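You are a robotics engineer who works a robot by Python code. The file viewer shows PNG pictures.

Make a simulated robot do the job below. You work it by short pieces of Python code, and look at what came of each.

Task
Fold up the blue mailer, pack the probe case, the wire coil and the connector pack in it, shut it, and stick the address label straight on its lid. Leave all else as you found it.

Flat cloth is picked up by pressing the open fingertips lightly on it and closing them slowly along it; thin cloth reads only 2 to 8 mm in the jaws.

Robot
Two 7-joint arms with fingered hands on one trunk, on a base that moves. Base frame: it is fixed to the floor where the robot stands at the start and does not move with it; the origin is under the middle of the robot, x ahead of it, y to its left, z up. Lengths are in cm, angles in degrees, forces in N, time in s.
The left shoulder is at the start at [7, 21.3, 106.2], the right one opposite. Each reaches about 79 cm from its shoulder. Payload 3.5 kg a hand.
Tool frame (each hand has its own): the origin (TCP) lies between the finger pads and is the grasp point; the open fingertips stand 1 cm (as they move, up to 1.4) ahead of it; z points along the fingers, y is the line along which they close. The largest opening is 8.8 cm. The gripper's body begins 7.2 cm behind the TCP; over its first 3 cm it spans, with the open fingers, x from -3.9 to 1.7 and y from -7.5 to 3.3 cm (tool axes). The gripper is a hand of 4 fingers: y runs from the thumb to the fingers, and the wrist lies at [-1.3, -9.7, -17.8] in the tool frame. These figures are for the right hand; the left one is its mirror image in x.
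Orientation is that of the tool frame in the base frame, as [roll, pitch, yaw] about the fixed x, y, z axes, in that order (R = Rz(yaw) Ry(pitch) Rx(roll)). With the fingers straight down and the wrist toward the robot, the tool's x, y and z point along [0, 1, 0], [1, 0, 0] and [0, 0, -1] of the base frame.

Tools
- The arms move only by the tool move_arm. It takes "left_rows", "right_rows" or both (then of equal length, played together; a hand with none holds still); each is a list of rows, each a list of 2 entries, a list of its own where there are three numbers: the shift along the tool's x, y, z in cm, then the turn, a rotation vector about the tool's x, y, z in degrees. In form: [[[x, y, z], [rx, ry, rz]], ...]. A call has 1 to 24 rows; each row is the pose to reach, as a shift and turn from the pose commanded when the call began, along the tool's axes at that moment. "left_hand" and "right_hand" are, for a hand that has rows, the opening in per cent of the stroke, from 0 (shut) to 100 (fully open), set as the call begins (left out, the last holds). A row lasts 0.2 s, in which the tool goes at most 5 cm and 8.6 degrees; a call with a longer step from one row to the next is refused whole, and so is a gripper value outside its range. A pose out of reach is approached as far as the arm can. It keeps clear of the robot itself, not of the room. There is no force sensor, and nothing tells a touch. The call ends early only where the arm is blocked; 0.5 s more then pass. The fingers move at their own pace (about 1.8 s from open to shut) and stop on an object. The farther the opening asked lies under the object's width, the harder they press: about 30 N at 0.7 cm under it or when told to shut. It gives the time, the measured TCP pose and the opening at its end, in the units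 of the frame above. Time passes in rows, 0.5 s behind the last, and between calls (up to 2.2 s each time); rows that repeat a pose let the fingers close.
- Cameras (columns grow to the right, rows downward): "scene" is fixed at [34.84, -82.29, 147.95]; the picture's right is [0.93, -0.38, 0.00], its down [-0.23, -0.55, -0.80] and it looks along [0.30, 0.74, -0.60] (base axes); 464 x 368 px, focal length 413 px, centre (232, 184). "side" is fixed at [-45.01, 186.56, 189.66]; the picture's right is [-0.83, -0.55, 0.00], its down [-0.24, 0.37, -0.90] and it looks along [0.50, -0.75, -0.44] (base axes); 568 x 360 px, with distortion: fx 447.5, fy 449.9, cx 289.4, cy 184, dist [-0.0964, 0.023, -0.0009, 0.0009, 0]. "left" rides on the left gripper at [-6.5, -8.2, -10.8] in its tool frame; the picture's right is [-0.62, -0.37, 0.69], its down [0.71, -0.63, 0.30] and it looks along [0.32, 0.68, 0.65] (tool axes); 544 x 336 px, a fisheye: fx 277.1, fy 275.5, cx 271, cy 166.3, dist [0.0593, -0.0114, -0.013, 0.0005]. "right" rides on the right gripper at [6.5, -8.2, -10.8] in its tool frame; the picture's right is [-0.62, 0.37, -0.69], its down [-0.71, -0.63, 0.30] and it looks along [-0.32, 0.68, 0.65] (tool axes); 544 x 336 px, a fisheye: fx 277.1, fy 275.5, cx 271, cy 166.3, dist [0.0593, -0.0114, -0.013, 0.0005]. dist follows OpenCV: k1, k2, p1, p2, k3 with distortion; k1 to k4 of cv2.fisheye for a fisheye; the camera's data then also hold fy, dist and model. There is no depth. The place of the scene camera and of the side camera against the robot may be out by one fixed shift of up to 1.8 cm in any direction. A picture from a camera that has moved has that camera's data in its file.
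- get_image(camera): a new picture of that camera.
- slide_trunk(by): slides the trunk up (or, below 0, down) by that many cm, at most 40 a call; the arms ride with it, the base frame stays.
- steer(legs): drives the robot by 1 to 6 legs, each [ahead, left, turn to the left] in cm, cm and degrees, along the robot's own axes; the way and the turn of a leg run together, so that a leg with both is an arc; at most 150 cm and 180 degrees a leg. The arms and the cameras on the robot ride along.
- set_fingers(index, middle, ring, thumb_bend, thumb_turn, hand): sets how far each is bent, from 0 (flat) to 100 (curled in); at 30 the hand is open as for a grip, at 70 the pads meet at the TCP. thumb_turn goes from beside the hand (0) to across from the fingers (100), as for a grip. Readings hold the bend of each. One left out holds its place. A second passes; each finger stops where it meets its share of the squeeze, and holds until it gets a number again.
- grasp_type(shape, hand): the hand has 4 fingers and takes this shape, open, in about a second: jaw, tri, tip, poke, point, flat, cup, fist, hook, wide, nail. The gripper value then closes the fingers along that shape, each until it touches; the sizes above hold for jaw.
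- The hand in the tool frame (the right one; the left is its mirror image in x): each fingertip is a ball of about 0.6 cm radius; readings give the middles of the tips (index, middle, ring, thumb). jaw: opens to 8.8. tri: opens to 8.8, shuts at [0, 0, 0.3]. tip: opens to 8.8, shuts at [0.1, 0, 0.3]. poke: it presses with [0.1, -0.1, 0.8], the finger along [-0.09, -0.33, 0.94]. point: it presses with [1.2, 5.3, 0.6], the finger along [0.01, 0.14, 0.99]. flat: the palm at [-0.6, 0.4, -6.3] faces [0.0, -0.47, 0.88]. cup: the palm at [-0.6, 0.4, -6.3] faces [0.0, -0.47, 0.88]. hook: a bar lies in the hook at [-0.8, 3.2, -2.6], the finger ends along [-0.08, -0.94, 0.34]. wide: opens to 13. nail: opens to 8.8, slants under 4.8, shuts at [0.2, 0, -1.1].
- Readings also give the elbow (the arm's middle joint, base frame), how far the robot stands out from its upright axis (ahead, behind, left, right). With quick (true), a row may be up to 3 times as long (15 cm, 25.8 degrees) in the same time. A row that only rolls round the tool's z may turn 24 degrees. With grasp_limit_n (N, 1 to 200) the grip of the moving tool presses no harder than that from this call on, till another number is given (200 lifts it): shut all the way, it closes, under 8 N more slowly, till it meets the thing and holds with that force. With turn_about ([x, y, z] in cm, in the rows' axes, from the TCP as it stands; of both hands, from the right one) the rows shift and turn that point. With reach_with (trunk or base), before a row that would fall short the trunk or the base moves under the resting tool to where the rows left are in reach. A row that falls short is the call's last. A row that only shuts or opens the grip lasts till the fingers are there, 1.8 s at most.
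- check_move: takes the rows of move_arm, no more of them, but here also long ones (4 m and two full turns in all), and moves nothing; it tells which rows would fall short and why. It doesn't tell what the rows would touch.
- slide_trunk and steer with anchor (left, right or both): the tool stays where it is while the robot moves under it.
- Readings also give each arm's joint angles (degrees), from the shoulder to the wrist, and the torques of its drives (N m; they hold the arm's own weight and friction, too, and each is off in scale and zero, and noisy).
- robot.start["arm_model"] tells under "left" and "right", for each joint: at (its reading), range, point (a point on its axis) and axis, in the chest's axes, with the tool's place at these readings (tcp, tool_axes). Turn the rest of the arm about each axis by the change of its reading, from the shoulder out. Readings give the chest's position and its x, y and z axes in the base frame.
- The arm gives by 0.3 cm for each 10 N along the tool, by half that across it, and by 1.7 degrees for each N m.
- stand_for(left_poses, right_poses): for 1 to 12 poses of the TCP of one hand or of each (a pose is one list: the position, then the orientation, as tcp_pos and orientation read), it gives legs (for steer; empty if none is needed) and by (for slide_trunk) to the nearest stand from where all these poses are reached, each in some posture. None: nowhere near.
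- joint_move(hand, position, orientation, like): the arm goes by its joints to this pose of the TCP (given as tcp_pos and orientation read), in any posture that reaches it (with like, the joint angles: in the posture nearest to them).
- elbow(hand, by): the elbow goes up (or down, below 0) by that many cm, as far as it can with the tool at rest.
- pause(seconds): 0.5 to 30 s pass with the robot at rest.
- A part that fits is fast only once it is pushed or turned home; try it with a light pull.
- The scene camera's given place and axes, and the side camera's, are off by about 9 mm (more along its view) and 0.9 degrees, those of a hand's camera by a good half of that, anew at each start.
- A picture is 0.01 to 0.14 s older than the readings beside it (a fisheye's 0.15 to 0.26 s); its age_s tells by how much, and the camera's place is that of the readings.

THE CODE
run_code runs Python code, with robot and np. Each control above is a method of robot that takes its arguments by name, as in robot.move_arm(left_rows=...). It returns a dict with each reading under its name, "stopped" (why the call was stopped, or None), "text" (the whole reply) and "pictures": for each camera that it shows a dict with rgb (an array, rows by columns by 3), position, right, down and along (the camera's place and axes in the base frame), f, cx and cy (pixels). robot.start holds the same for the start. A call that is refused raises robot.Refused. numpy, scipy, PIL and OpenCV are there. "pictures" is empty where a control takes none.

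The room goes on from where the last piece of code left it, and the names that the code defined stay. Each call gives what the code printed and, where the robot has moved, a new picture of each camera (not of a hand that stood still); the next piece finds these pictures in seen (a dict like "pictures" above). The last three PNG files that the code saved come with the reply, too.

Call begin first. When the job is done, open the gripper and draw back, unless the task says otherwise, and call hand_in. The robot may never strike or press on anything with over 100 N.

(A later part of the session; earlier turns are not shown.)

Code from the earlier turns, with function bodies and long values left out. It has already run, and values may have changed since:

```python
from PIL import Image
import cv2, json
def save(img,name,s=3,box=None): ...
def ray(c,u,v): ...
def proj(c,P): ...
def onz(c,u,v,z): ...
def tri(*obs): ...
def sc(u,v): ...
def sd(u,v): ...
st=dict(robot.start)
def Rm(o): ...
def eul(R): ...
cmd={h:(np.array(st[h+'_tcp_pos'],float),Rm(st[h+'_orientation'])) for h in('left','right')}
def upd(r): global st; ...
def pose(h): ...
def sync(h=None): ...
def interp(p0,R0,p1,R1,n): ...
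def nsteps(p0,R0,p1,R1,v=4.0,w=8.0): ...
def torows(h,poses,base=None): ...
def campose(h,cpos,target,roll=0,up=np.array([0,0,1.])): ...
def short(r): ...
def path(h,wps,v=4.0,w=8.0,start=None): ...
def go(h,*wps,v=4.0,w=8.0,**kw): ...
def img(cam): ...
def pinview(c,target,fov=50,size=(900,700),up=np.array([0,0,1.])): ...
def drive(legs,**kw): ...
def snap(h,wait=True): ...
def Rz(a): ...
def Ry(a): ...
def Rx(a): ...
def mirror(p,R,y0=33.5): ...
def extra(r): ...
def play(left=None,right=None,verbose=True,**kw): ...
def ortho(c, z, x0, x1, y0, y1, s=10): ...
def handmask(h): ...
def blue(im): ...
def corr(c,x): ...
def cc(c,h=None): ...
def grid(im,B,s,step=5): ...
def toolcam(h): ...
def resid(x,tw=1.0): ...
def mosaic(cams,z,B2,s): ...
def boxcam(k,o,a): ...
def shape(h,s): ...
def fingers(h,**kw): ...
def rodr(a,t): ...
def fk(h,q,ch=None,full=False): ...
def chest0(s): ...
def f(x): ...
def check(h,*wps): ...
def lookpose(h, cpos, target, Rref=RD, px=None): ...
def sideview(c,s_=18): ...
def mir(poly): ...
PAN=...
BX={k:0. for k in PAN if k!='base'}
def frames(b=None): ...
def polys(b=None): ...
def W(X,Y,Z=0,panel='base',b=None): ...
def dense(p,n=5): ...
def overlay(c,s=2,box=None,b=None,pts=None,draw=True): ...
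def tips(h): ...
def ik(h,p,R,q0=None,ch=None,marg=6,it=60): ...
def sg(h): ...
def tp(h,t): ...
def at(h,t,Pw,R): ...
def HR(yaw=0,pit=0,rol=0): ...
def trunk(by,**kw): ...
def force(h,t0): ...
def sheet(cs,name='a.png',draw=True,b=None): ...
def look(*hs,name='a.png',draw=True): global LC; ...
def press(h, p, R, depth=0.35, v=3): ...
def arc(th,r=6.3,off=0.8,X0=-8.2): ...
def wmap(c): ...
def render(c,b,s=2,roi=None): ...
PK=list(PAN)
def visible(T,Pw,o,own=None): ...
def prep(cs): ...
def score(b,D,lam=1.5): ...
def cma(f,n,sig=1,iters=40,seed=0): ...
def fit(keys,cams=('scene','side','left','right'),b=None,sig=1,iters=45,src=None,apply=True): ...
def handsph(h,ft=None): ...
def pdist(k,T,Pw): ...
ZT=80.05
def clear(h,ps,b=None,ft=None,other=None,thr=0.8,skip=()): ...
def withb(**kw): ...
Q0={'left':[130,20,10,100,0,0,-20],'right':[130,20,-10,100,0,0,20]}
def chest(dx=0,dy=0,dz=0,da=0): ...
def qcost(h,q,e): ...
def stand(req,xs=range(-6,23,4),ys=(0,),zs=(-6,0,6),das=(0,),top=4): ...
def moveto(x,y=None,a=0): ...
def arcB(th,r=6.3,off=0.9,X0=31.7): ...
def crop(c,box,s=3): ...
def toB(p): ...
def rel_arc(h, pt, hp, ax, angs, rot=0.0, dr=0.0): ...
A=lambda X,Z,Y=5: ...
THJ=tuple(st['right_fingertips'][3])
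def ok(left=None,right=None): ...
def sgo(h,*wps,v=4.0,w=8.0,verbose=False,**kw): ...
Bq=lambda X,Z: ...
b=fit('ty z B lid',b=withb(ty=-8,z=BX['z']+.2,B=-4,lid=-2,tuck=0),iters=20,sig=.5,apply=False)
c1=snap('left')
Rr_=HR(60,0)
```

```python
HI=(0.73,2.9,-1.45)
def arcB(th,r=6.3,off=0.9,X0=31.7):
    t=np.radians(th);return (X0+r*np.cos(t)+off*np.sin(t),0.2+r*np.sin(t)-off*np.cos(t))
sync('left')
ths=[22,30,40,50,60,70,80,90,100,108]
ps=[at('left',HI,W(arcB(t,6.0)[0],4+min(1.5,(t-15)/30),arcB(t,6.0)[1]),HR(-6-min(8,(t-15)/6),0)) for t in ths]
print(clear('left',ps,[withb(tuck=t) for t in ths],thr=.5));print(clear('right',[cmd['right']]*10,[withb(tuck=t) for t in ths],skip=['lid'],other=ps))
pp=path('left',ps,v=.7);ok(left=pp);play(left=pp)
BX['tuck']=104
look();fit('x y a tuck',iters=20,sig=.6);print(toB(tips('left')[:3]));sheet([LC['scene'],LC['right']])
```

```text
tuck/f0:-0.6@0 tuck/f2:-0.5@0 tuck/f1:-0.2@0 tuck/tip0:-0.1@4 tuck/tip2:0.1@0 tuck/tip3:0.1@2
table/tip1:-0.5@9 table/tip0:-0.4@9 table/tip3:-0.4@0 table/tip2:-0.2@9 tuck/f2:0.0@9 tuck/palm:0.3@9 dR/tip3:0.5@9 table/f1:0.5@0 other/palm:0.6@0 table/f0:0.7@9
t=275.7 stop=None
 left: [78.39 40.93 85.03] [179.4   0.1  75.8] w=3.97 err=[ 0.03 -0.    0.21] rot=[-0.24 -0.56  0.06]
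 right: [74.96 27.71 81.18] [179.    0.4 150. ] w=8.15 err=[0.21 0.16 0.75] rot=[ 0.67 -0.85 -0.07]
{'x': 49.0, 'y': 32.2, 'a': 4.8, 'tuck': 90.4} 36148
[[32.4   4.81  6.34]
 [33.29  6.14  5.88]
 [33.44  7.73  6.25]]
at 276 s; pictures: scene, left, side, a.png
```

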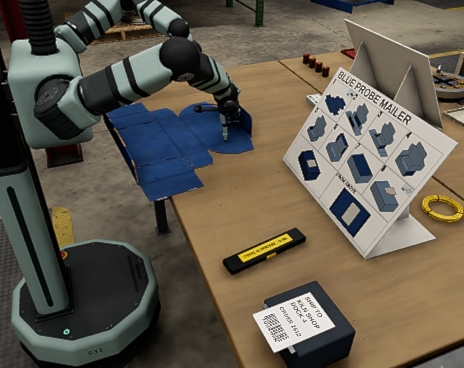

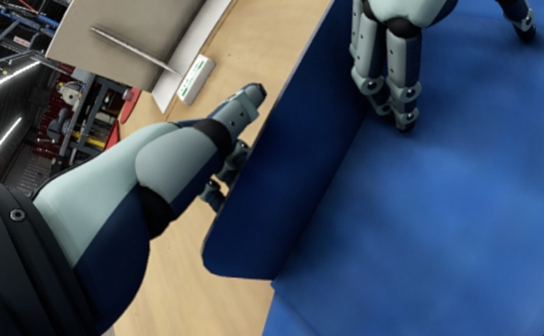

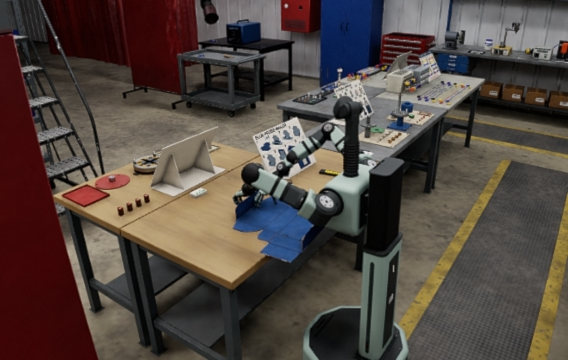

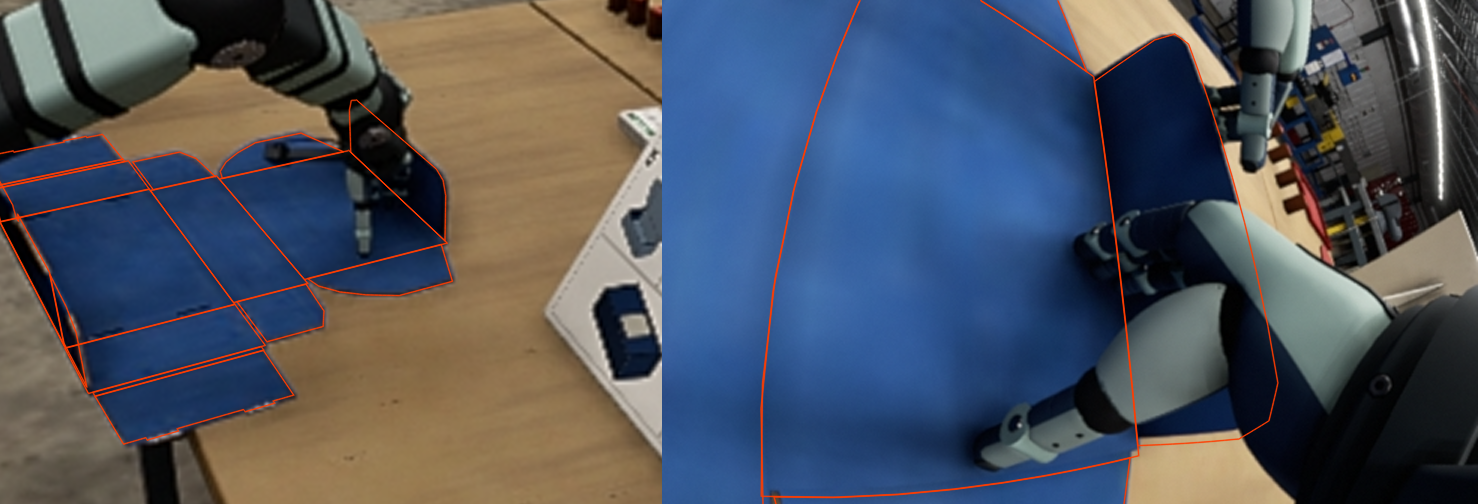

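```python
def hk(t,Y,yaw,r=6.0): return at('left',HI,W(arcB(t,r)[0],Y,arcB(t,r)[1]),HR(yaw,0))
go('left',hk(75,4.8,-19),hk(55,4.8,-19),hk(45,4.8,-19),v=1,verbose=False)
go('right',(cmd['right'][0]+[0,0,2],None),verbose=False)
BX['tuck']=60;look();fit('x y a tuck',iters=20,sig=.6)
for Y0,yawr,Yl,yawl in((-3,60,3,-30),(-3,75,2,-35),(-2,80,3,-40)):
    pr=W(22.5,Y0,1.15);Rr_=HR(yawr,0);ths=[50,70,90,110]
    ps=[hk(t,Yl,yawl) for t in ths]
    print(clear('left',ps,[withb(tuck=t) for t in ths],other=(pr,Rr_),thr=.5));print('   ',clear('right',[(pr,Rr_)]*4,[withb(tuck=t) for t in ths],skip=['lid'],other=ps))
```

```text
{'x': 48.8, 'y': 31.8, 'a': 5.8, 'tuck': 43.4} 41570
tuck/f0:-0.1@0 tuck/tip0:-0.1@0 tuck/tip3:0.2@1 other/th:0.4@3 other/tip3:0.4@3
    table/tip1:0.1@0 table/tip0:0.4@3 other/f2:0.4@3 table/tip3:0.5@3 other/palm:0.5@3 table/tip2:0.6@3
other/th:-0.4@3 tuck/f0:-0.1@0 tuck/tip0:-0.1@0 tuck/tip3:0.4@1 other/tip3:0.4@3
    other/palm:-0.4@3 other/f2:-0.0@3 table/tip1:0.1@0 table/tip0:0.4@3 table/tip3:0.5@3 table/tip2:0.6@3
other/th:-0.4@3 tuck/f0:-0.1@0 tuck/tip0:-0.1@0 other/tip3:0.3@3 tuck/tip3:0.5@2
    other/palm:-0.4@3 other/f2:0.0@3 table/tip1:0.1@0 table/tip0:0.4@3 table/tip3:0.5@3 table/tip2:0.6@3
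at 279 s; pictures: scene, right, left, side
```

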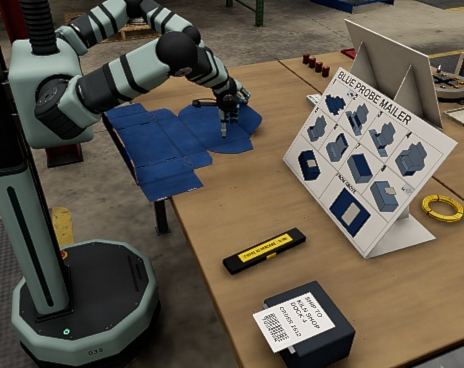

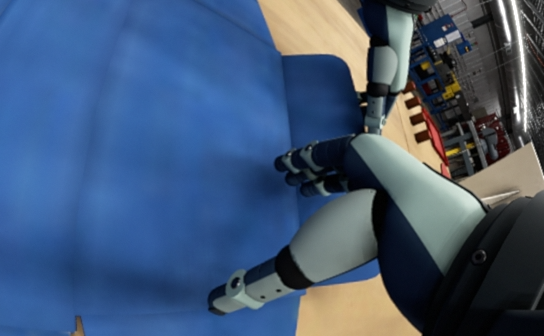

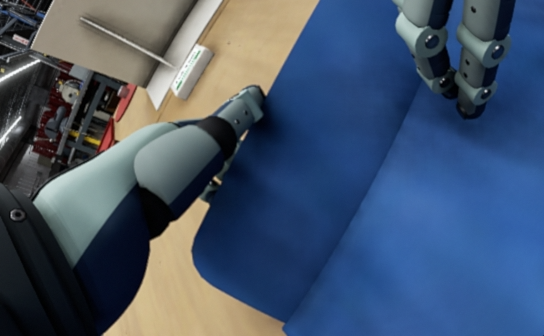

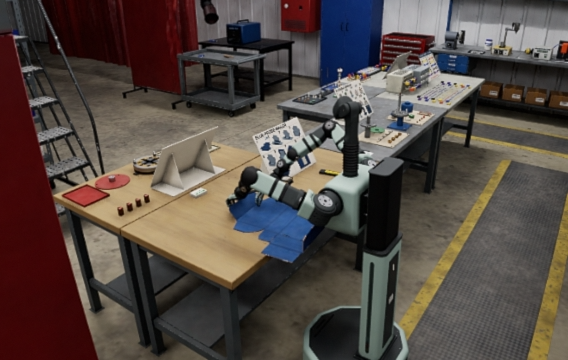

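```python
print(toB(tips('left')),st['left_fingertips'])
go('left',(cmd['left'][0]+Rz(BX['a'])@np.array([3.5,0,0.3]),None),v=1,verbose=False)
look();fit('x y a tuck',iters=20,sig=1);sheet([LC['scene'],LC['left']])
```

```text
[[36.73  4.7   3.77]
 [37.63  6.02  3.32]
 [37.8   7.61  3.69]
 [36.79  1.05  5.93]] [[-0.64, 2.71, -1.39], [0.9, 3.11, -0.93], [2.46, 2.74, -1.3], [-4.06, 4.01, -3.53]]
{'x': 48.8, 'y': 31.9, 'a': 5.8, 'tuck': 47.5} 40238
at 282 s; pictures: scene, left, side, a.png
```

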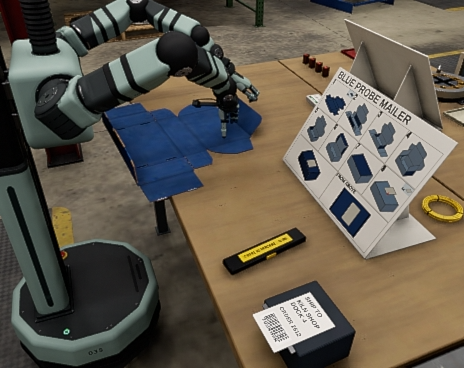

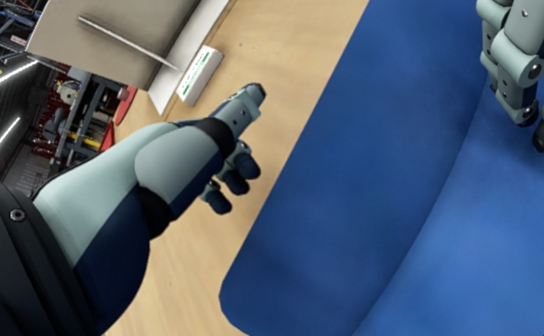

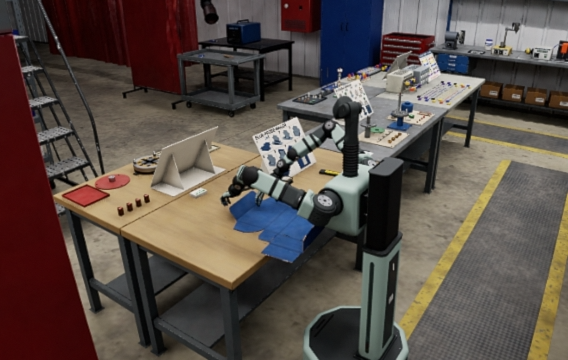

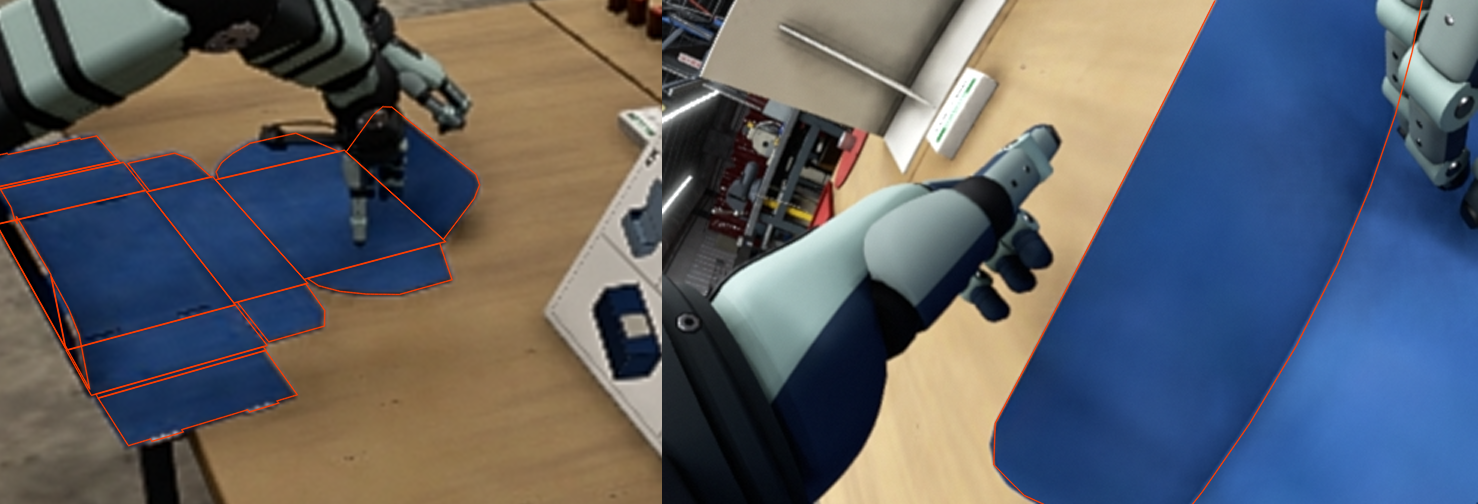

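```python
Rr_=HR(58,0);press('right',W(22.3,-3.3,1.15),Rr_,1.1)
Yl,yl=4,-22
sgo('left',at('left',HI,W(40,Yl,4),HR(yl,0)));sync('left')
ps=[hk(t,Yl,yl,5.9) for t in(48,58,70,80,90,100,110,116)]
pp=path('left',ps,v=.7);ok(left=pp);play(left=pp)
BX['tuck']=108
look();fit('x y a tuck',iters=20,sig=.8);print(toB(tips('left')[:3]))
go('left',hk(100,Yl,yl,6.1),hk(80,Yl,yl,6.1),at('left',HI,W(39,Yl,7),HR(yl,0)),v=1,verbose=False)
BX['tuck']=65
look();fit('x y a tuck',iters=20,sig=.8);sheet([LC['scene'],LC['left']])
```

```text
press right [0.57 0.44 0.9 ] tips z [80.99 80.85 81.2  80.84] F [-2.81 -1.51 12.66]
t=289.6 stop=None
 left: [75.73 40.52 84.56] [-179.9    0.    73.7] w=3.98 err=[0.2  0.1  0.03] rot=[ 0.03  0.1  -0.12]
 right: [71.81 31.32 81.03] [178.7   0.4 153.6] w=7.59 err=[0.54 0.45 0.9 ] rot=[ 0.99 -0.93 -0.21]
{'x': 48.9, 'y': 32.0, 'a': 5.9, 'tuck': 166.1} 34661
[[29.75  4.    5.93]
 [30.77  5.31  5.42]
 [31.02  6.9   5.79]]
{'x': 48.8, 'y': 32.0, 'a': 6.0, 'tuck': 83.1} 36116
at 296 s; pictures: scene, right, left, side, a.png
```

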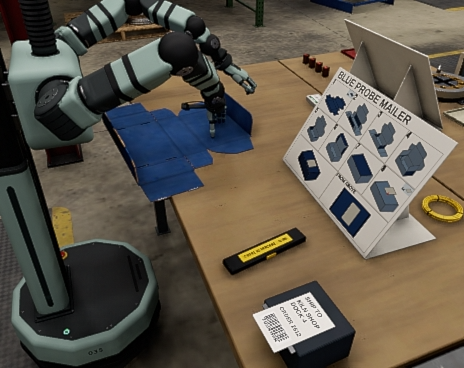

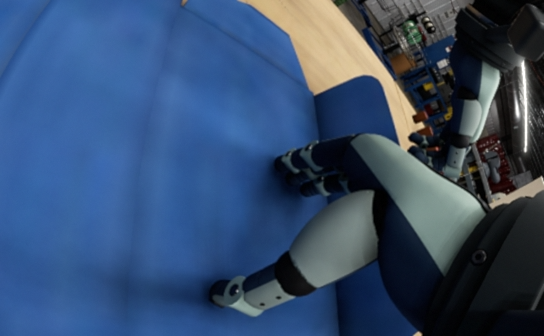

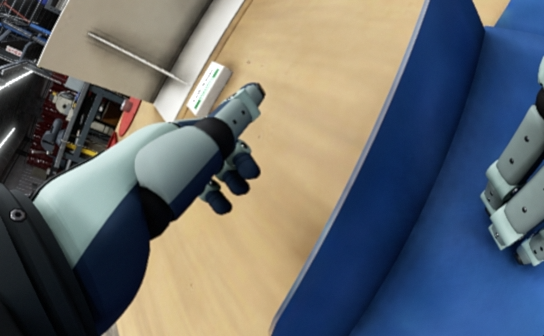

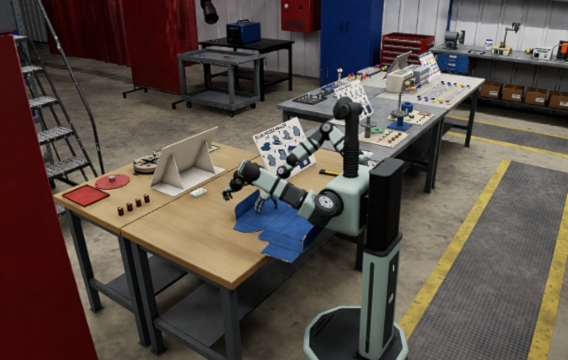

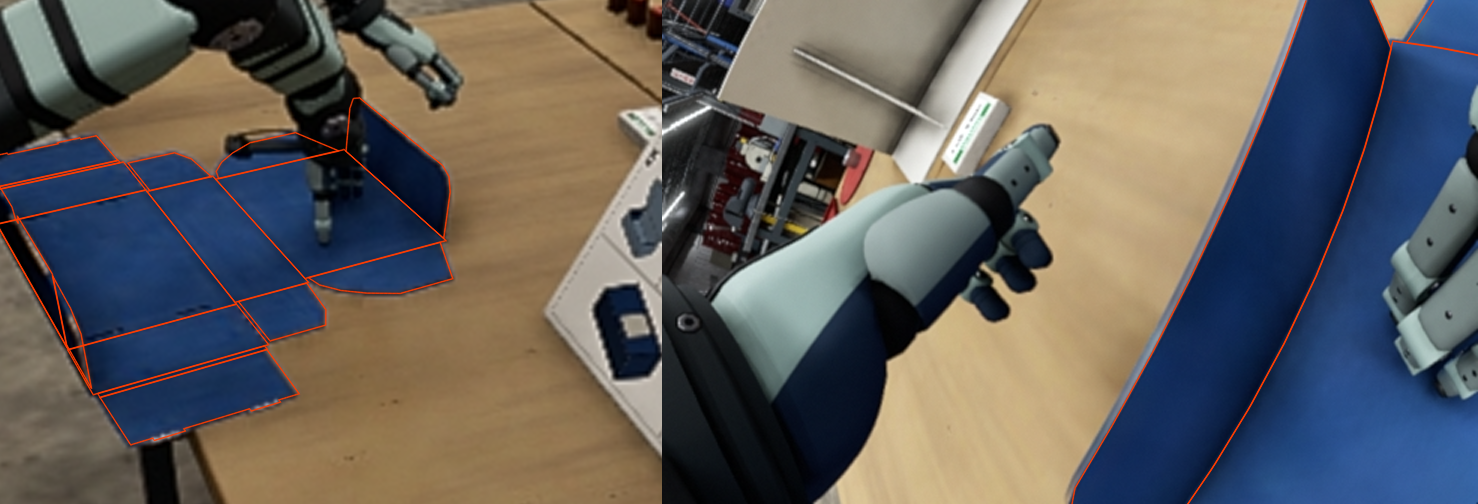

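```python
go('right',(cmd['right'][0]+[0,0,4],None),verbose=False)
sgo('left',(W(33,2,16),HR(0,12)));shape('left','jaw')
Rr_=HR(88,0);pr=W(4.6,-1,1.15)
sgo('right',(pr+[0,0,5],Rr_))
def lidpose(Bv,lv,tv,pit,Y=1.0):
    b=withb(B=Bv,lid=lv,tuck=tv);return (W(36.9,Y,-0.1,'tuck',b),HR(0,pit)),b
sched=[(0,0,83,14),(10,5,80,4),(20,11,76,-6),(30,15,73,-14),(42,17,70,-22),(54,18,68,-30),(66,19,66,-37),(76,20,64,-42)]
L_=[lidpose(*s) for s in sched];ps=[l[0] for l in L_];bs=[l[1] for l in L_]
ftc=[[-.5,.7,.3],[.9,.7,.3],[2.3,.7,0],[0,-.8,.3]]
for (p,R),b in L_: print(toB(p),ik('left',p,R))
print(clear('left',ps,bs,ft=ftc,other=(pr,Rr_),thr=1));print(clear('right',[(pr,Rr_)]*len(bs),bs,skip=['base'],other=ps,thr=1))
ok(left=path('left',ps))
```

```text
[32.43  1.    5.15] (array([119.,   1.,  54.,  69.,  59., -15., -14.]), 0.0)
[30.69  1.   10.63] (array([127.,   6.,  59.,  84.,  63.,  -4.,  -6.]), 0.0)
[27.55  1.   15.8 ] (array([136.,   8.,  64.,  99.,  68.,   3.,   4.]), 0.0)
[23.67  1.   19.7 ] (array([145.,   8.,  66., 111.,  72.,   6.,  16.]), 0.01)
[18.84  1.   22.84] (array([156.,   4.,  69., 123.,  74.,   4.,  30.]), 0.01)
[13.65  1.   24.72] (array([164.,   2.,  76., 133.,  78.,   2.,  43.]), 1.04)
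[ 8.16  1.   25.43] (array([164.,   6.,  83., 138.,  78.,   0.,  44.]), 5.53)
[ 3.5   1.   25.11] (array([164.,   6.,  89., 138.,  78.,  -5.,  44.]), 9.1)
tuck/tip0:-0.2@7 tuck/tip1:-0.2@7 tuck/th:-0.2@7 tuck/tip2:-0.1@7 tuck/tip3:0.1@7 tuck/f0:0.5@0 tuck/f1:0.6@0 tuck/f2:0.6@0
lid/wrist:-1.6@7 dR/wrist:-1.4@7 lid/flange:-0.3@7 tuck/wrist:0.2@7 table/tip1:0.3@7 table/tip0:0.4@7 table/tip3:0.5@7 table/tip2:0.6@7 B/tip2:0.7@7 B/f2:0.8@7
Traceback (most recent call last):
  File "code53", line 13, in <module>
    ok(left=path('left',ps))
    ~~^^^^^^^^^^^^^^^^^^^^^^
  File "code45", line 7, in ok
    if 'short' in t: raise RuntimeError('CHECK: '+' | '.join(l for l in t.split('\n') if 'short' in l)[:600])
                     ^^^^^^^^^^^^^^^^^^^^^^^^^^^^^^^^^^^^^^^^^^^^^^^^^^^^^^^^^^^^^^^^^^^^^^^^^^^^^^^^^^^^^^^^
RuntimeError: CHECK: left hand would fall short: row 15, 16, 17 (row 15: the arm would meet the robot's body; short by 2.8 cm and 4.0 degrees; no clear posture reaches the last pose from here; it does with the base -10.0 cm ahead and 0.0 to the left and the trunk moved by -15.0; with reach_with the robot looks for a place from which the rows are in reach)
at 304 s; pictures: scene, right, left, side
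```

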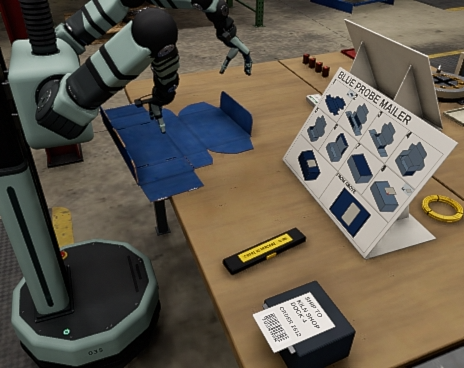

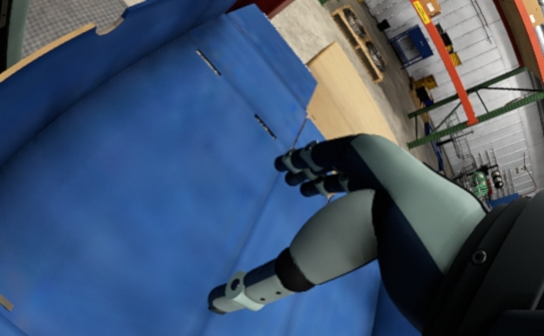

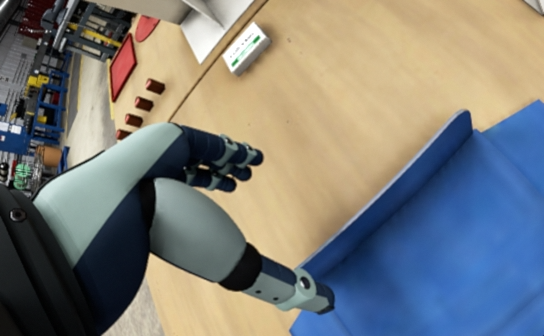

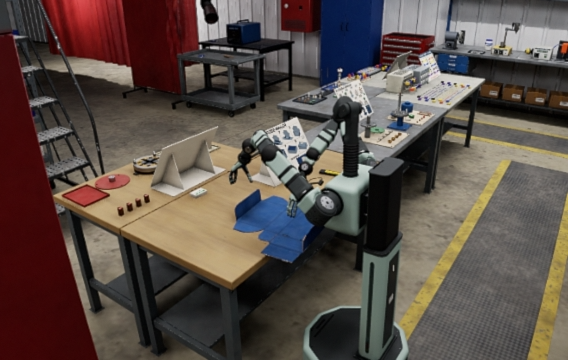

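```python
moveto(15,32)
sched=[(0,0,83,12),(10,5,80,3),(20,11,76,-6),(30,15,73,-13),(42,17,68,-19),(52,18,64,-23),(60,19,60,-26)]
L_=[lidpose(*s) for s in sched];ps=[l[0] for l in L_];bs=[l[1] for l in L_]
sgo('right',(pr+[0,0,3],Rr_));sgo('left',(ps[0][0]+[0.5,0,5],ps[0][1]),left_hand=55)
ok(left=path('left',ps));sync('left')
press('right',pr,Rr_,1.0)
go('left',ps[0],v=1.5)
play(left=[cmd['left']]*8,left_hand=0,grasp_limit_n=8)
print(toB(tips('left')),toB(tips('right')))
```

```text
t=307.9 stop=None
 left: [78.45 37.43 95.99] [-167.2   -0.5   95.7] w=8.26 err=[0. 0. 0.] rot=[0. 0. 0.]
 right: [50.56 31.47 86.11] [-179.9   -0.3 -175.9] w=8.1 err=[0. 0. 0.] rot=[0. 0. 0.] [14.8, 32.06, 0.3]
press right [0.26 0.21 0.88] tips z [81.06 81.03 81.3  80.87] F [-1.41 -4.58 20.64]
t=316.3 stop=None
 left: [81.06 36.36 85.46] [-169.     0.6   95.5] w=4.86 err=[0.07 0.01 0.23] rot=[-0.5  -1.06 -0.51]
 right: [53.77 31.68 80.98] [ 178.9    0.9 -175.7] w=7.66 err=[0.25 0.24 0.75] rot=[ 1.16 -0.82  0.29]
t=320.6 stop=None
 left: [81.06 36.37 85.43] [-168.9    0.8   95.4] w=0.01 err=[0.07 0.02 0.2 ] rot=[-0.71 -0.98 -0.61]
 right: [53.91 31.85 81.14] [ 178.5    1.  -176. ] w=7.75 err=[0.39 0.41 0.91] rot=[ 1.57 -0.89 -0.01]
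[[32.78  0.69  4.91]
 [32.87  1.91  4.94]
 [32.85  3.3   5.14]
 [31.64  1.01  5.26]] [[ 4.7   4.37  1.01]
 [ 6.13  4.33  0.87]
 [ 7.5   4.39  1.25]
 [ 4.86 -5.45  0.81]]
at 321 s; pictures: scene, right, left, side
```

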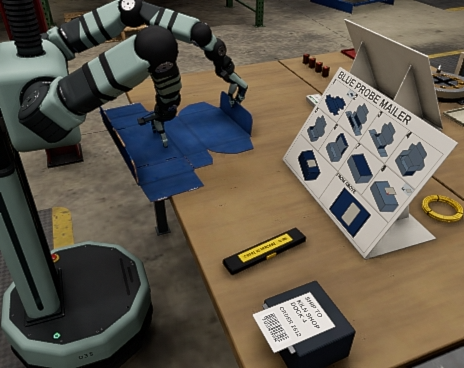

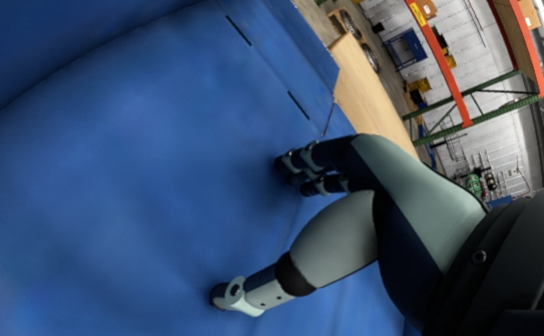

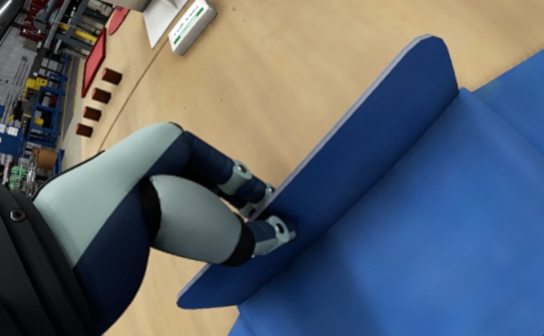

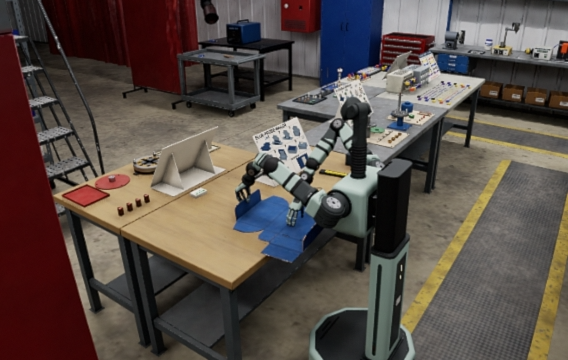

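```python
go('left',*ps[1:4],v=1.5,w=4)
BX.update(B=30,lid=15,tuck=73);look();fit('x y a B lid tuck',iters=20,sig=.8)
go('left',*ps[4:],v=1.5,w=4)
BX.update(B=60,lid=19,tuck=60);look();fit('x y a B lid tuck ty',iters=25,sig=.8);sheet([LC['scene'],LC['side']])
```

```text
t=325.7 stop=None
 left: [72.2  36.14 99.61] [165.4   1.2  95.7] w=0.01 err=[-0.08  0.71 -0.17] rot=[-1.03 -1.71 -0.3 ]
 right: [53.87 31.96 81.12] [ 178.8    1.  -175.5] w=7.79 err=[0.35 0.52 0.89] rot=[ 1.27 -0.91  0.49]
{'x': 48.9, 'y': 32.0, 'a': 6.8, 'B': 28.3, 'lid': 17.0, 'tuck': 76.9} 36627
t=330.9 stop=None
 left: [ 59.75  34.74 105.58] [151.8   1.3  95.4] w=0.01 err=[-0.09  0.62 -0.22] rot=[-1.07 -2.32 -0.59]
 right: [53.85 31.94 81.09] [ 178.7    1.  -175.8] w=7.59 err=[0.33 0.5  0.86] rot=[ 1.37 -0.9   0.19]
{'x': 49.0, 'y': 32.1, 'a': 7.3, 'B': 56.9, 'lid': 23.0, 'tuck': 62.5, 'ty': 0.4} 26848
at 332 s; pictures: scene, left, side, a.png
```

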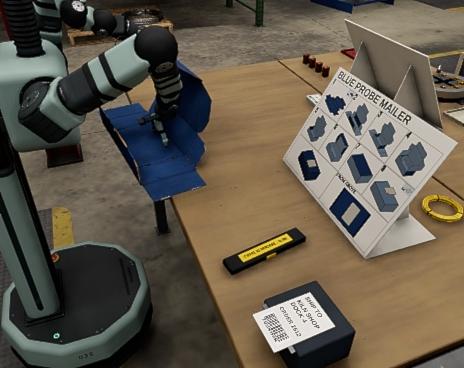

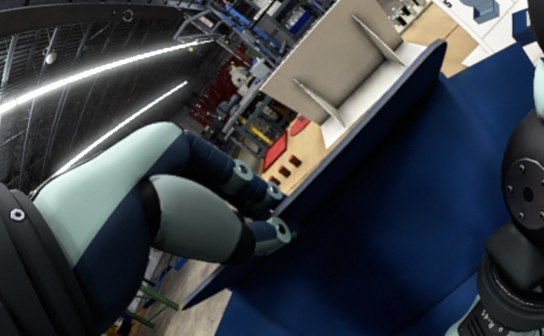

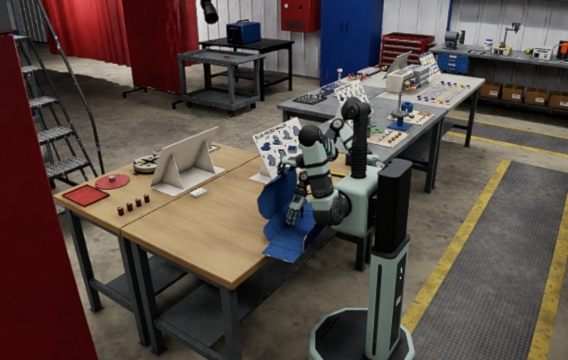

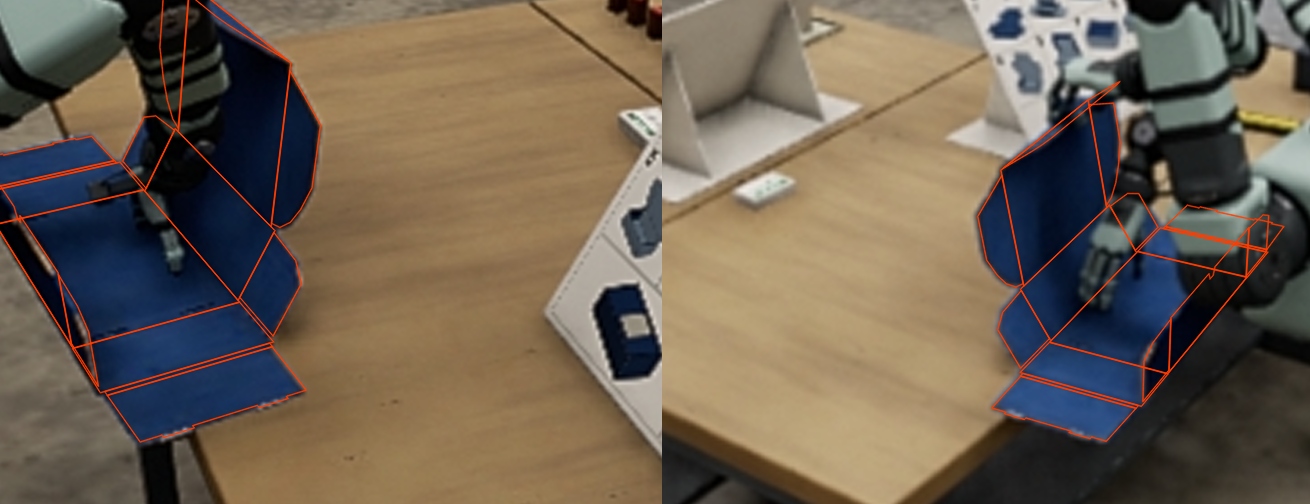

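```python
L2=[lidpose(*s) for s in[(50,17,64,-22),(42,10,68,-18),(33,3,72,-14)]]
go('left',*[l[0] for l in L2],v=1.5,w=4,verbose=False)
play(left=[cmd['left']]*7,left_hand=70,grasp_limit_n=30,verbose=False)
p,R=cmd['left'];go('left',(p-R[:,2]*6,R),v=2,verbose=False)
BX.update(B=30,lid=3,tuck=72,ty=0);look();fit('x y a B lid tuck',iters=25,sig=.8);sheet([LC['scene'],LC['side']])
```

```text
{'x': 49.1, 'y': 31.9, 'a': 8.2, 'B': 24.7, 'lid': 13.5, 'tuck': 74.2} 34407
at 343 s; pictures: scene, left, side, a.png
```

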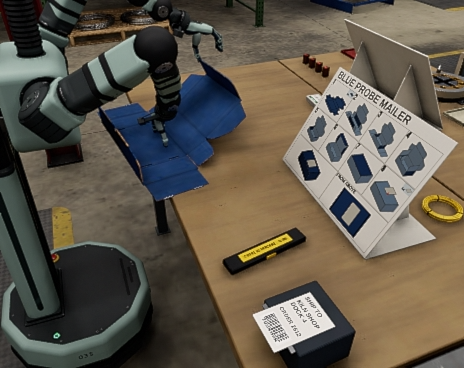

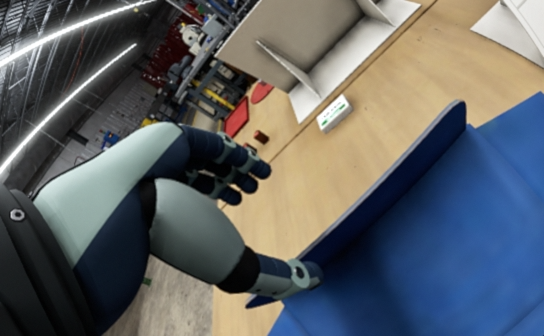

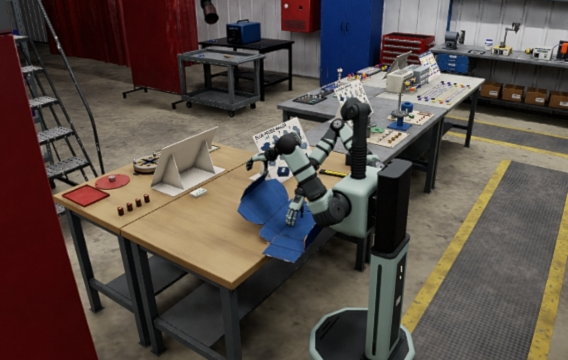

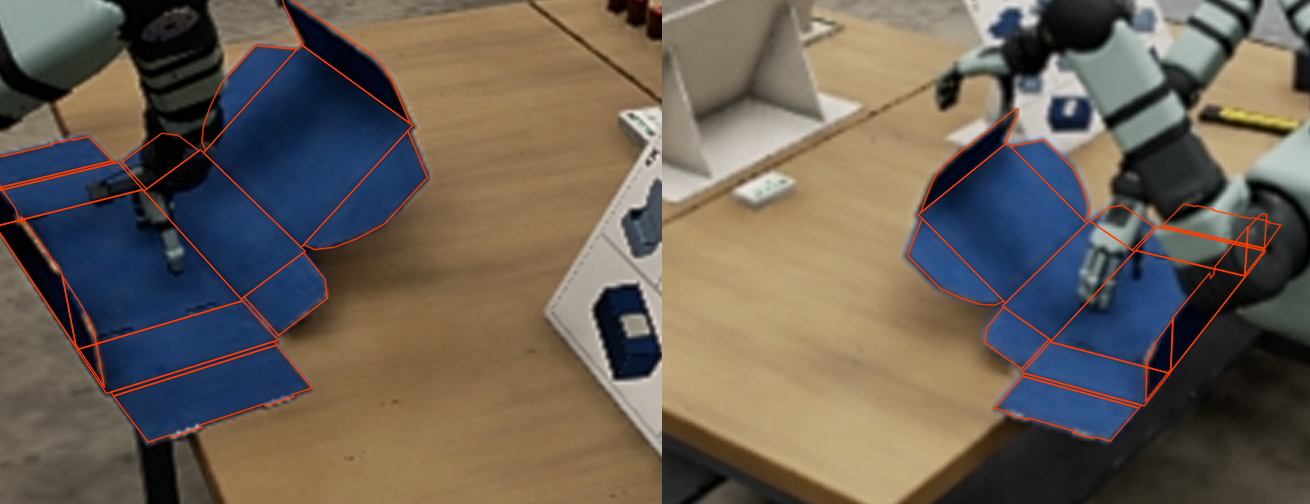

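```python
sgo('left',([62,58,108],HR(-30,0)))
def drag(h,x,y,a,lift=0.55,v=1.0):
    p,R=cmd[h];p=p+[0,0,lift];o=np.array([BX['x'],BX['y'],0]);Q=Rz(a-BX['a'])
    go(h,(p,R),verbose=False)
    sgo(h,(Q@(p-o)+[x,y,0],Q@R),v=v,w=2)
    BX.update(x=x,y=y,a=a)
drag('right',56,33,0)
look();fit('x y a B lid',iters=25,sig=1.5);sheet([LC['scene'],LC['left']])
```

```text
{'x': 54.1, 'y': 33.6, 'a': -2.4, 'B': 21.6, 'lid': 15.5} 35814
at 350 s; pictures: scene, right, left, side, a.png
```

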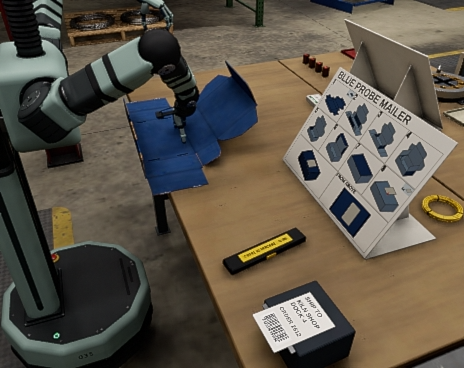

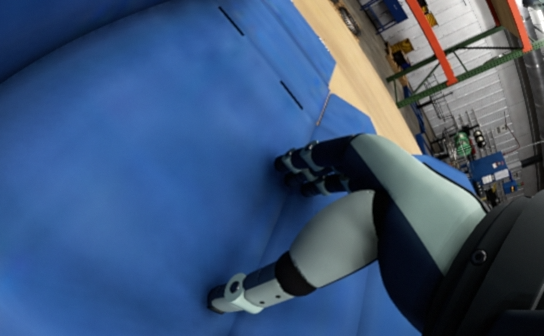

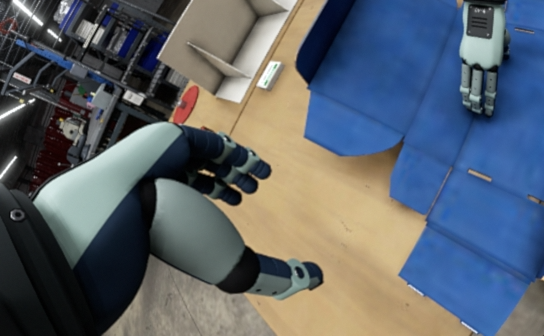

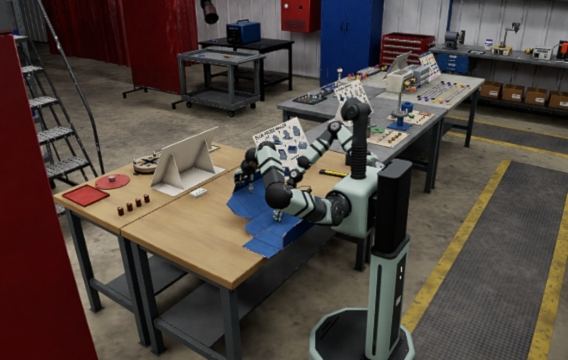

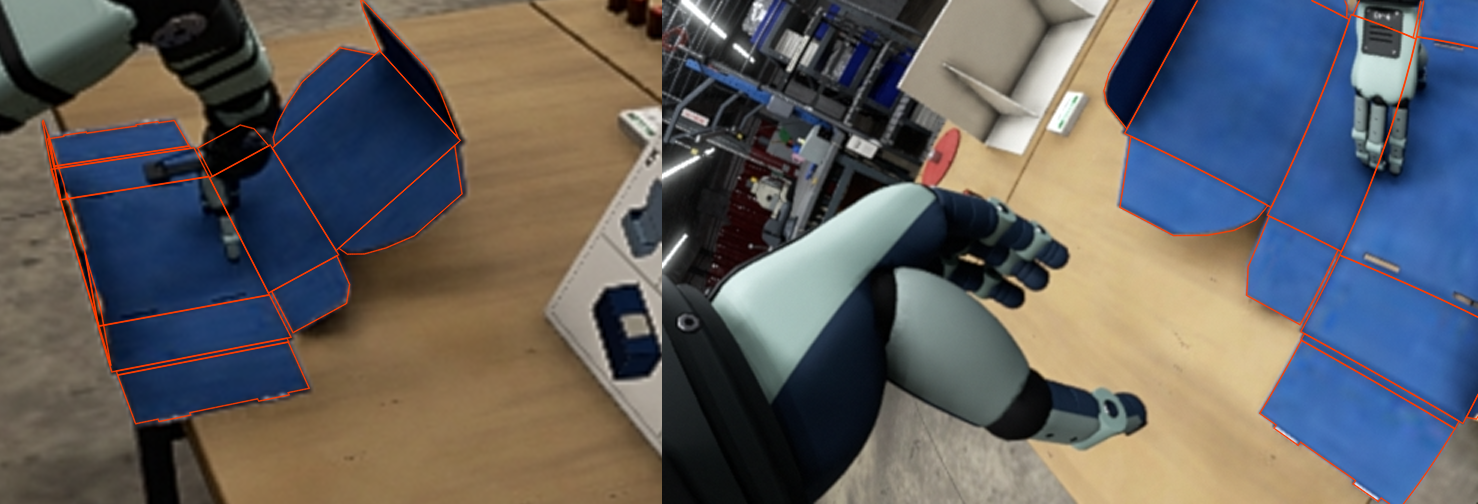

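```python
from scipy.ndimage import distance_transform_edt
DT={}
for k in PK:
    m=np.zeros((1100,1100),np.uint8);cv2.fillPoly(m,[np.round((np.array(PAN[k][1])+[45,55])*10).astype(np.int32)],1);DT[k]=distance_transform_edt(1-m)/10
def pdist(k,T,Pw):
    a=(Pw-T[k][1])@T[k][0];ij=np.clip(np.round((a[...,:2]+[45,55])*10).astype(int),0,1099)
    return np.hypot(DT[k][ij[...,1],ij[...,0]],np.maximum(0,np.abs(a[...,2]+.1)-.12))
FTS={'jaw':[[.5,4.9,.2],[-.9,5,.3],[-2.3,5,0],[0,-5,.1]],'shut':[[.5,.6,.3],[-.9,.6,.3],[-2.3,.6,0],[0,-.7,.3]],
'flat':[[1,8.14,-2.1],[-.9,8.9,-1.63],[-2.7,8.2,-2.04],[3.4,4.72,-3.95]],'point':[[1.1,5.2,.06],[-.85,-.65,-4.75],[-2.1,-.8,-5.4],[1.45,2.65,-2.25]],
'poke':[[.2,0,.33],[-.65,-.3,-4],[-2.05,-.6,-4.6],[.65,-.25,-3.4]],'hook':[[.73,2.85,-1.42],[-.88,3.07,-.88],[-2.43,2.6,-1.28],[4.1,4.07,-3.48]],
'claw':[[.5,4.9,.2],[-.9,5,.3],[-2.3,5,0],[3.4,4.72,-3.95]]}
def ftl(h,s): return np.array(FTS[s])*[sg(h),1,1]
def hand2(h,s):
    nm,Pp,rad=handsph(h,ftl(h,s) if isinstance(s,str) else s)
    if s in('flat','hook','claw') if isinstance(s,str) else False:
        i=[j for j,n in enumerate(nm) if n=='th'];b=np.array([1.8*sg(h),-1.8,-8.2]);t=Pp[-1]
        for j,f in zip(i,(.15,.33,.5,.67,.83)): Pp[j]=b+(t-b)*f+np.array([sg(h)*1.0*np.sin(np.pi*f),0,0])
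    return nm,Pp,rad
def search(h,s,ti,targets,bs,yaws,pits,rols,other=None,free=('tip',),cap=1.5,skip=(),n=6,ch=None,nik=40):
    nm,Pp,rad=hand2(h,s);t=ftl(h,s)[ti];Ts=[frames(b) for b in bs]
    G=[(y,p,r) for y in yaws for p in pits for r in rols];Rs=np.array([HR(*g) for g in G])
    rel=np.einsum('gij,sj->gsi',Rs,Pp-t);dist=np.linalg.norm(Pp-t,axis=1)
    need=np.minimum(cap,np.maximum(0,dist-1.9)*0.25)  # margin wanted grows away from the tip
    use=dist>0.1;worst=np.full(len(G),9.)
    for tg,T in zip(targets,Ts):
        Pw=tg+rel;d=np.where(Pw[...,0]>50-rad,Pw[...,2]-ZT-rad,9)
        for k in PK:
            if k not in skip: d=np.minimum(d,pdist(k,T,Pw)-rad)
        if other is not None:
            oP,orad=other;d=np.minimum(d,(np.linalg.norm(Pw[:,:,None]-oP[None,None],axis=3)-orad).min(2)-rad-1.5)
        worst=np.minimum(worst,(d-need)[:,use].min(1))
    res=[]
    for i in np.argsort(-worst)[:nik*5][::1 if (worst>-.1).sum()<nik*5 else 1]:
        if len(res)>=nik*5: break
        q=Q0[h];c=0
        for tg in (targets[0],targets[-1]):
            q,e=ik(h,tg-Rs[i]@t,Rs[i],q0=q,ch=ch,it=30);c=max(c,qcost(h,q,e))
        res.append((round(float(c*.1-min(worst[i],0.1)*3),2),G[i],round(float(worst[i]),2),round(float(c),1),[int(a) for a in q]))
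    res.sort(key=lambda r:r[0])
    for r in res[:n]: print(s,r)
    return res
def osph(h,s,ps): nm,Pp,rad=hand2(h,s);return ps[0]+Pp@ps[1].T,rad
BX.update(B=23,lid=15)
ch=chest(0,8,0)
for s,ti in(('flat',1),('point',0),('claw',1)):
    bs=[withb(B=t,lid=17) for t in(23,45,65,80)]
    search('left',s,ti,[W(20.5,8.5,-.9,'lid',b) for b in bs],bs,range(-150,-50,10),range(-50,31,10),range(-90,91,15),ch=ch,n=3,nik=12)
    bs=[withb(B=t,lid=15) for t in(50,75,100,128)]
    search('left',s,ti,[W(14.3,8.5,-.9,'B',b) for b in bs],bs,range(-150,-50,10),range(-50,31,10),range(-90,91,15),ch=ch,n=3,nik=12)
```

```text
flat (3.85, (-90, 30, 60), -1.13, 4.5, [156, 26, 40, 137, 27, 18, -118])
flat (4.31, (-80, 30, 60), -1.14, 8.9, [125, 31, 85, 138, 78, 22, -99])
flat (4.37, (-70, 30, 60), -1.14, 9.5, [136, 19, 76, 138, 78, 17, -78])
flat (6.17, (-150, -10, 30), -1.21, 25.4, [112, 20, 30, 76, -27, -68, -135])
flat (7.73, (-150, -20, 15), -0.7, 56.4, [98, 15, 39, 55, -40, -89, -107])
flat (8.21, (-140, -20, 15), -1.21, 45.8, [105, 19, 30, 68, -42, -75, -106])
point (14.65, (-90, 0, -75), 0.18, 149.5, [95, 18, 61, 53, 0, -109, -35])
point (15.05, (-90, -20, -60), 0.14, 153.5, [90, 22, 67, 53, -17, -100, -41])
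point (15.19, (-90, 20, -90), -0.31, 142.7, [94, 20, 63, 53, -11, -109, 2])
point (3.93, (-90, -20, -45), 0.1, 42.3, [95, 24, 42, 67, -45, -80, -40])
point (6.24, (-80, 10, -75), 0.01, 62.8, [97, 17, 57, 61, 52, -91, -79])
point (8.71, (-90, 20, -75), 0.2, 90.1, [102, 10, 43, 58, 19, -99, -50])
claw (2.53, (-110, 20, 60), -0.72, 3.8, [158, 4, 1, 133, -39, 10, -140])
claw (2.53, (-110, 10, 60), -0.78, 2.0, [152, 8, -3, 131, -49, 9, -142])
claw (2.64, (-120, 30, 60), -0.77, 3.2, [160, 0, 0, 128, -40, 3, -147])
claw (2.15, (-60, 30, -90), -0.69, 0.6, [105, 37, 46, 90, -15, -66, 9])
claw (2.26, (-60, 20, -90), -0.72, 0.9, [99, 39, 47, 89, -22, -67, 4])
claw (2.81, (-60, 10, -90), -0.88, 1.8, [93, 40, 50, 86, -30, -68, 0])
at 350 s; pictures: none, as the robot has not moved
```

```python
ch=chest(5,12,0)
bs=[withb(B=t,lid=l) for t,l in((90,15),(110,15),(126,10))]
for s,ti in(('flat',1),('claw',1),('shut',1)):
  for X,Y in((0,6),(-2.5,6),(-5,6)):
    print(X,Y,end=' ')
    search('right',s,ti,[W(X,Y,0.9)]*3,bs,range(-10,101,10),range(-30,31,10),range(-30,46,15),ch=ch,n=1,nik=3,cap=.5)
```

```text
0 6 flat (4.5, (60, -20, 30), -1.36, 4.2, [116, 27, -19, 138, -61, -11, -95])
-2.5 6 flat (7.49, (10, -30, 30), -1.05, 43.5, [5, 44, 64, 138, -78, -3, -161])
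-5 6 flat (7.73, (10, -30, 30), -1.16, 42.5, [-2, 44, 64, 138, -78, -8, -165])
0 6 claw (3.55, (50, -30, 45), -1.13, 1.5, [109, 48, 2, 131, -48, -21, -88])
-2.5 6 claw (5.09, (50, -20, 45), -1.35, 10.4, [110, 18, -22, 138, -78, -13, -82])
-5 6 claw (4.06, (60, -30, 45), -1.27, 2.5, [110, 46, -1, 133, -44, -28, -93])
0 6 shut (4.54, (40, -30, 45), -1.4, 3.4, [108, 42, 3, 137, -57, -5, -87])
-2.5 6 shut (4.84, (50, -30, 45), -1.51, 3.2, [110, 45, 6, 136, -47, -14, -87])
-5 6 shut (10.81, (-10, -30, 30), -1.11, 74.8, [-12, 32, 85, 138, -78, -8, -166])
at 350 s; pictures: none, as the robot has not moved
```

```python
ch=chest(5,10,0)
for Bv,lv in((120,0),(126,-10)):
  bs=[withb(B=t,lid=l) for t,l in((90,10),(Bv,lv))]
  for s,ti in(('flat',1),('shut',1),('jaw',1)):
    for X,Y in((1,6),(-1.5,6),(-4,6)):
        print(Bv,lv,X,Y,end=' ')
        search('right',s,ti,[W(X,Y,0.9)]*2,bs,range(-10,101,10),range(-30,31,10) if s!='jaw' else [0],range(-30,46,15) if s!='jaw' else [0,10,20,30],ch=ch,n=1,nik=3,cap=.3)
```

```text
120 0 1 6 flat (3.26, (70, -20, 15), -0.75, 10.0, [114, 7, -26, 138, -78, -2, -102])
120 0 -1.5 6 flat (2.45, (70, -20, 30), -0.73, 2.7, [120, 33, -7, 135, -43, -17, -94])
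120 0 -4 6 flat (7.28, (20, -30, 30), -0.94, 44.7, [22, 46, 46, 138, -78, -2, -155])
120 0 1 6 shut (7.09, (20, -10, 45), -0.93, 43.0, [112, 10, -9, 138, -78, 21, -57])
120 0 -1.5 6 shut (3.3, (40, -20, 45), -0.47, 18.9, [111, 14, -11, 138, -78, 3, -74])
120 0 -4 6 shut (2.83, (50, -20, 45), -0.47, 14.2, [112, 10, -14, 138, -78, -4, -75])
120 0 1 6 jaw (7.91, (100, 0, 30), -2.63, 0.1, [132, 6, 6, 112, -38, -44, -65])
120 0 -1.5 6 jaw (9.33, (0, 0, 0), -1.26, 55.4, [130, -17, 80, 138, 78, -2, 65])
120 0 -4 6 jaw (6.22, (-10, 0, 0), -0.07, 60.0, [130, -17, 84, 138, 78, -9, 75])
126 -10 1 6 flat (3.49, (50, -10, 45), -0.79, 11.0, [112, 9, -25, 138, -78, -8, -71])
126 -10 -1.5 6 flat (4.75, (60, -10, 30), -0.54, 31.2, [114, 1, -28, 138, -78, -8, -80])
126 -10 -4 6 flat (7.28, (20, -30, 30), -0.94, 44.7, [22, 46, 46, 138, -78, -2, -155])
126 -10 1 6 shut (7.81, (90, -20, -30), -0.69, 57.5, [113, 7, -8, 138, -78, 17, -139])
126 -10 -1.5 6 shut (6.15, (50, -20, 15), 0.0, 61.7, [119, -3, -13, 138, -78, 17, -80])
126 -10 -4 6 shut (2.88, (50, -20, 45), -0.48, 14.2, [112, 10, -14, 138, -78, -4, -75])
126 -10 1 6 jaw (7.91, (100, 0, 30), -2.63, 0.1, [132, 6, 6, 112, -38, -44, -65])
126 -10 -1.5 6 jaw (9.33, (0, 0, 0), -1.26, 55.4, [130, -17, 80, 138, 78, -2, 65])
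126 -10 -4 6 jaw (6.22, (-10, 0, 0), -0.07, 60.0, [130, -17, 84, 138, 78, -9, 75])
at 350 s; pictures: none, as the robot has not moved
```

```python
drag('right',60,33.6,0,lift=0.1)
go('right',(cmd['right'][0]+[-1,0,3],None),verbose=False)
look();fit('x y a B lid F',iters=25,sig=1.5)
PT=(1.1,5.2,.06)
def pushB(Bv,lv,Xf,o,Y=9):
    b=withb(B=Bv,lid=lv);return at('left',PT,W(Xf,Y,-.9,'lid' if Xf>15.85 else 'B',b),HR(*o)),b
PB=[pushB(23,15,21,(-90,-15,-60)),pushB(55,17,19,(-90,-20,-50)),pushB(88,17,17.5,(-90,-20,-45)),pushB(128,15,14.6,(-90,-20,-45))]
hold=(W(-2,4,1.15),HR(45,0))
stand({'left':[p[0] for p in PB],'right':[hold]},xs=(19,22),ys=(8,16,24),zs=(-8,-2),das=(0,-15,-30))
```

```text
{'x': 59.3, 'y': 34.9, 'a': -10.4, 'B': 17.1, 'lid': 23.3, 'F': 93.0} 35116
(np.float64(50.6), 22, 16, -8, -30, [53, 71, 92, 102, 128])
(np.float64(53.2), 22, 8, -8, -30, [53, 72, 93, 103, 121])
(np.float64(67.4), 22, 16, -2, -30, [53, 68, 91, 100, 128])
(np.float64(68.4), 22, 8, -2, -30, [53, 69, 91, 99, 120])
at 356 s; pictures: scene, right, side
```

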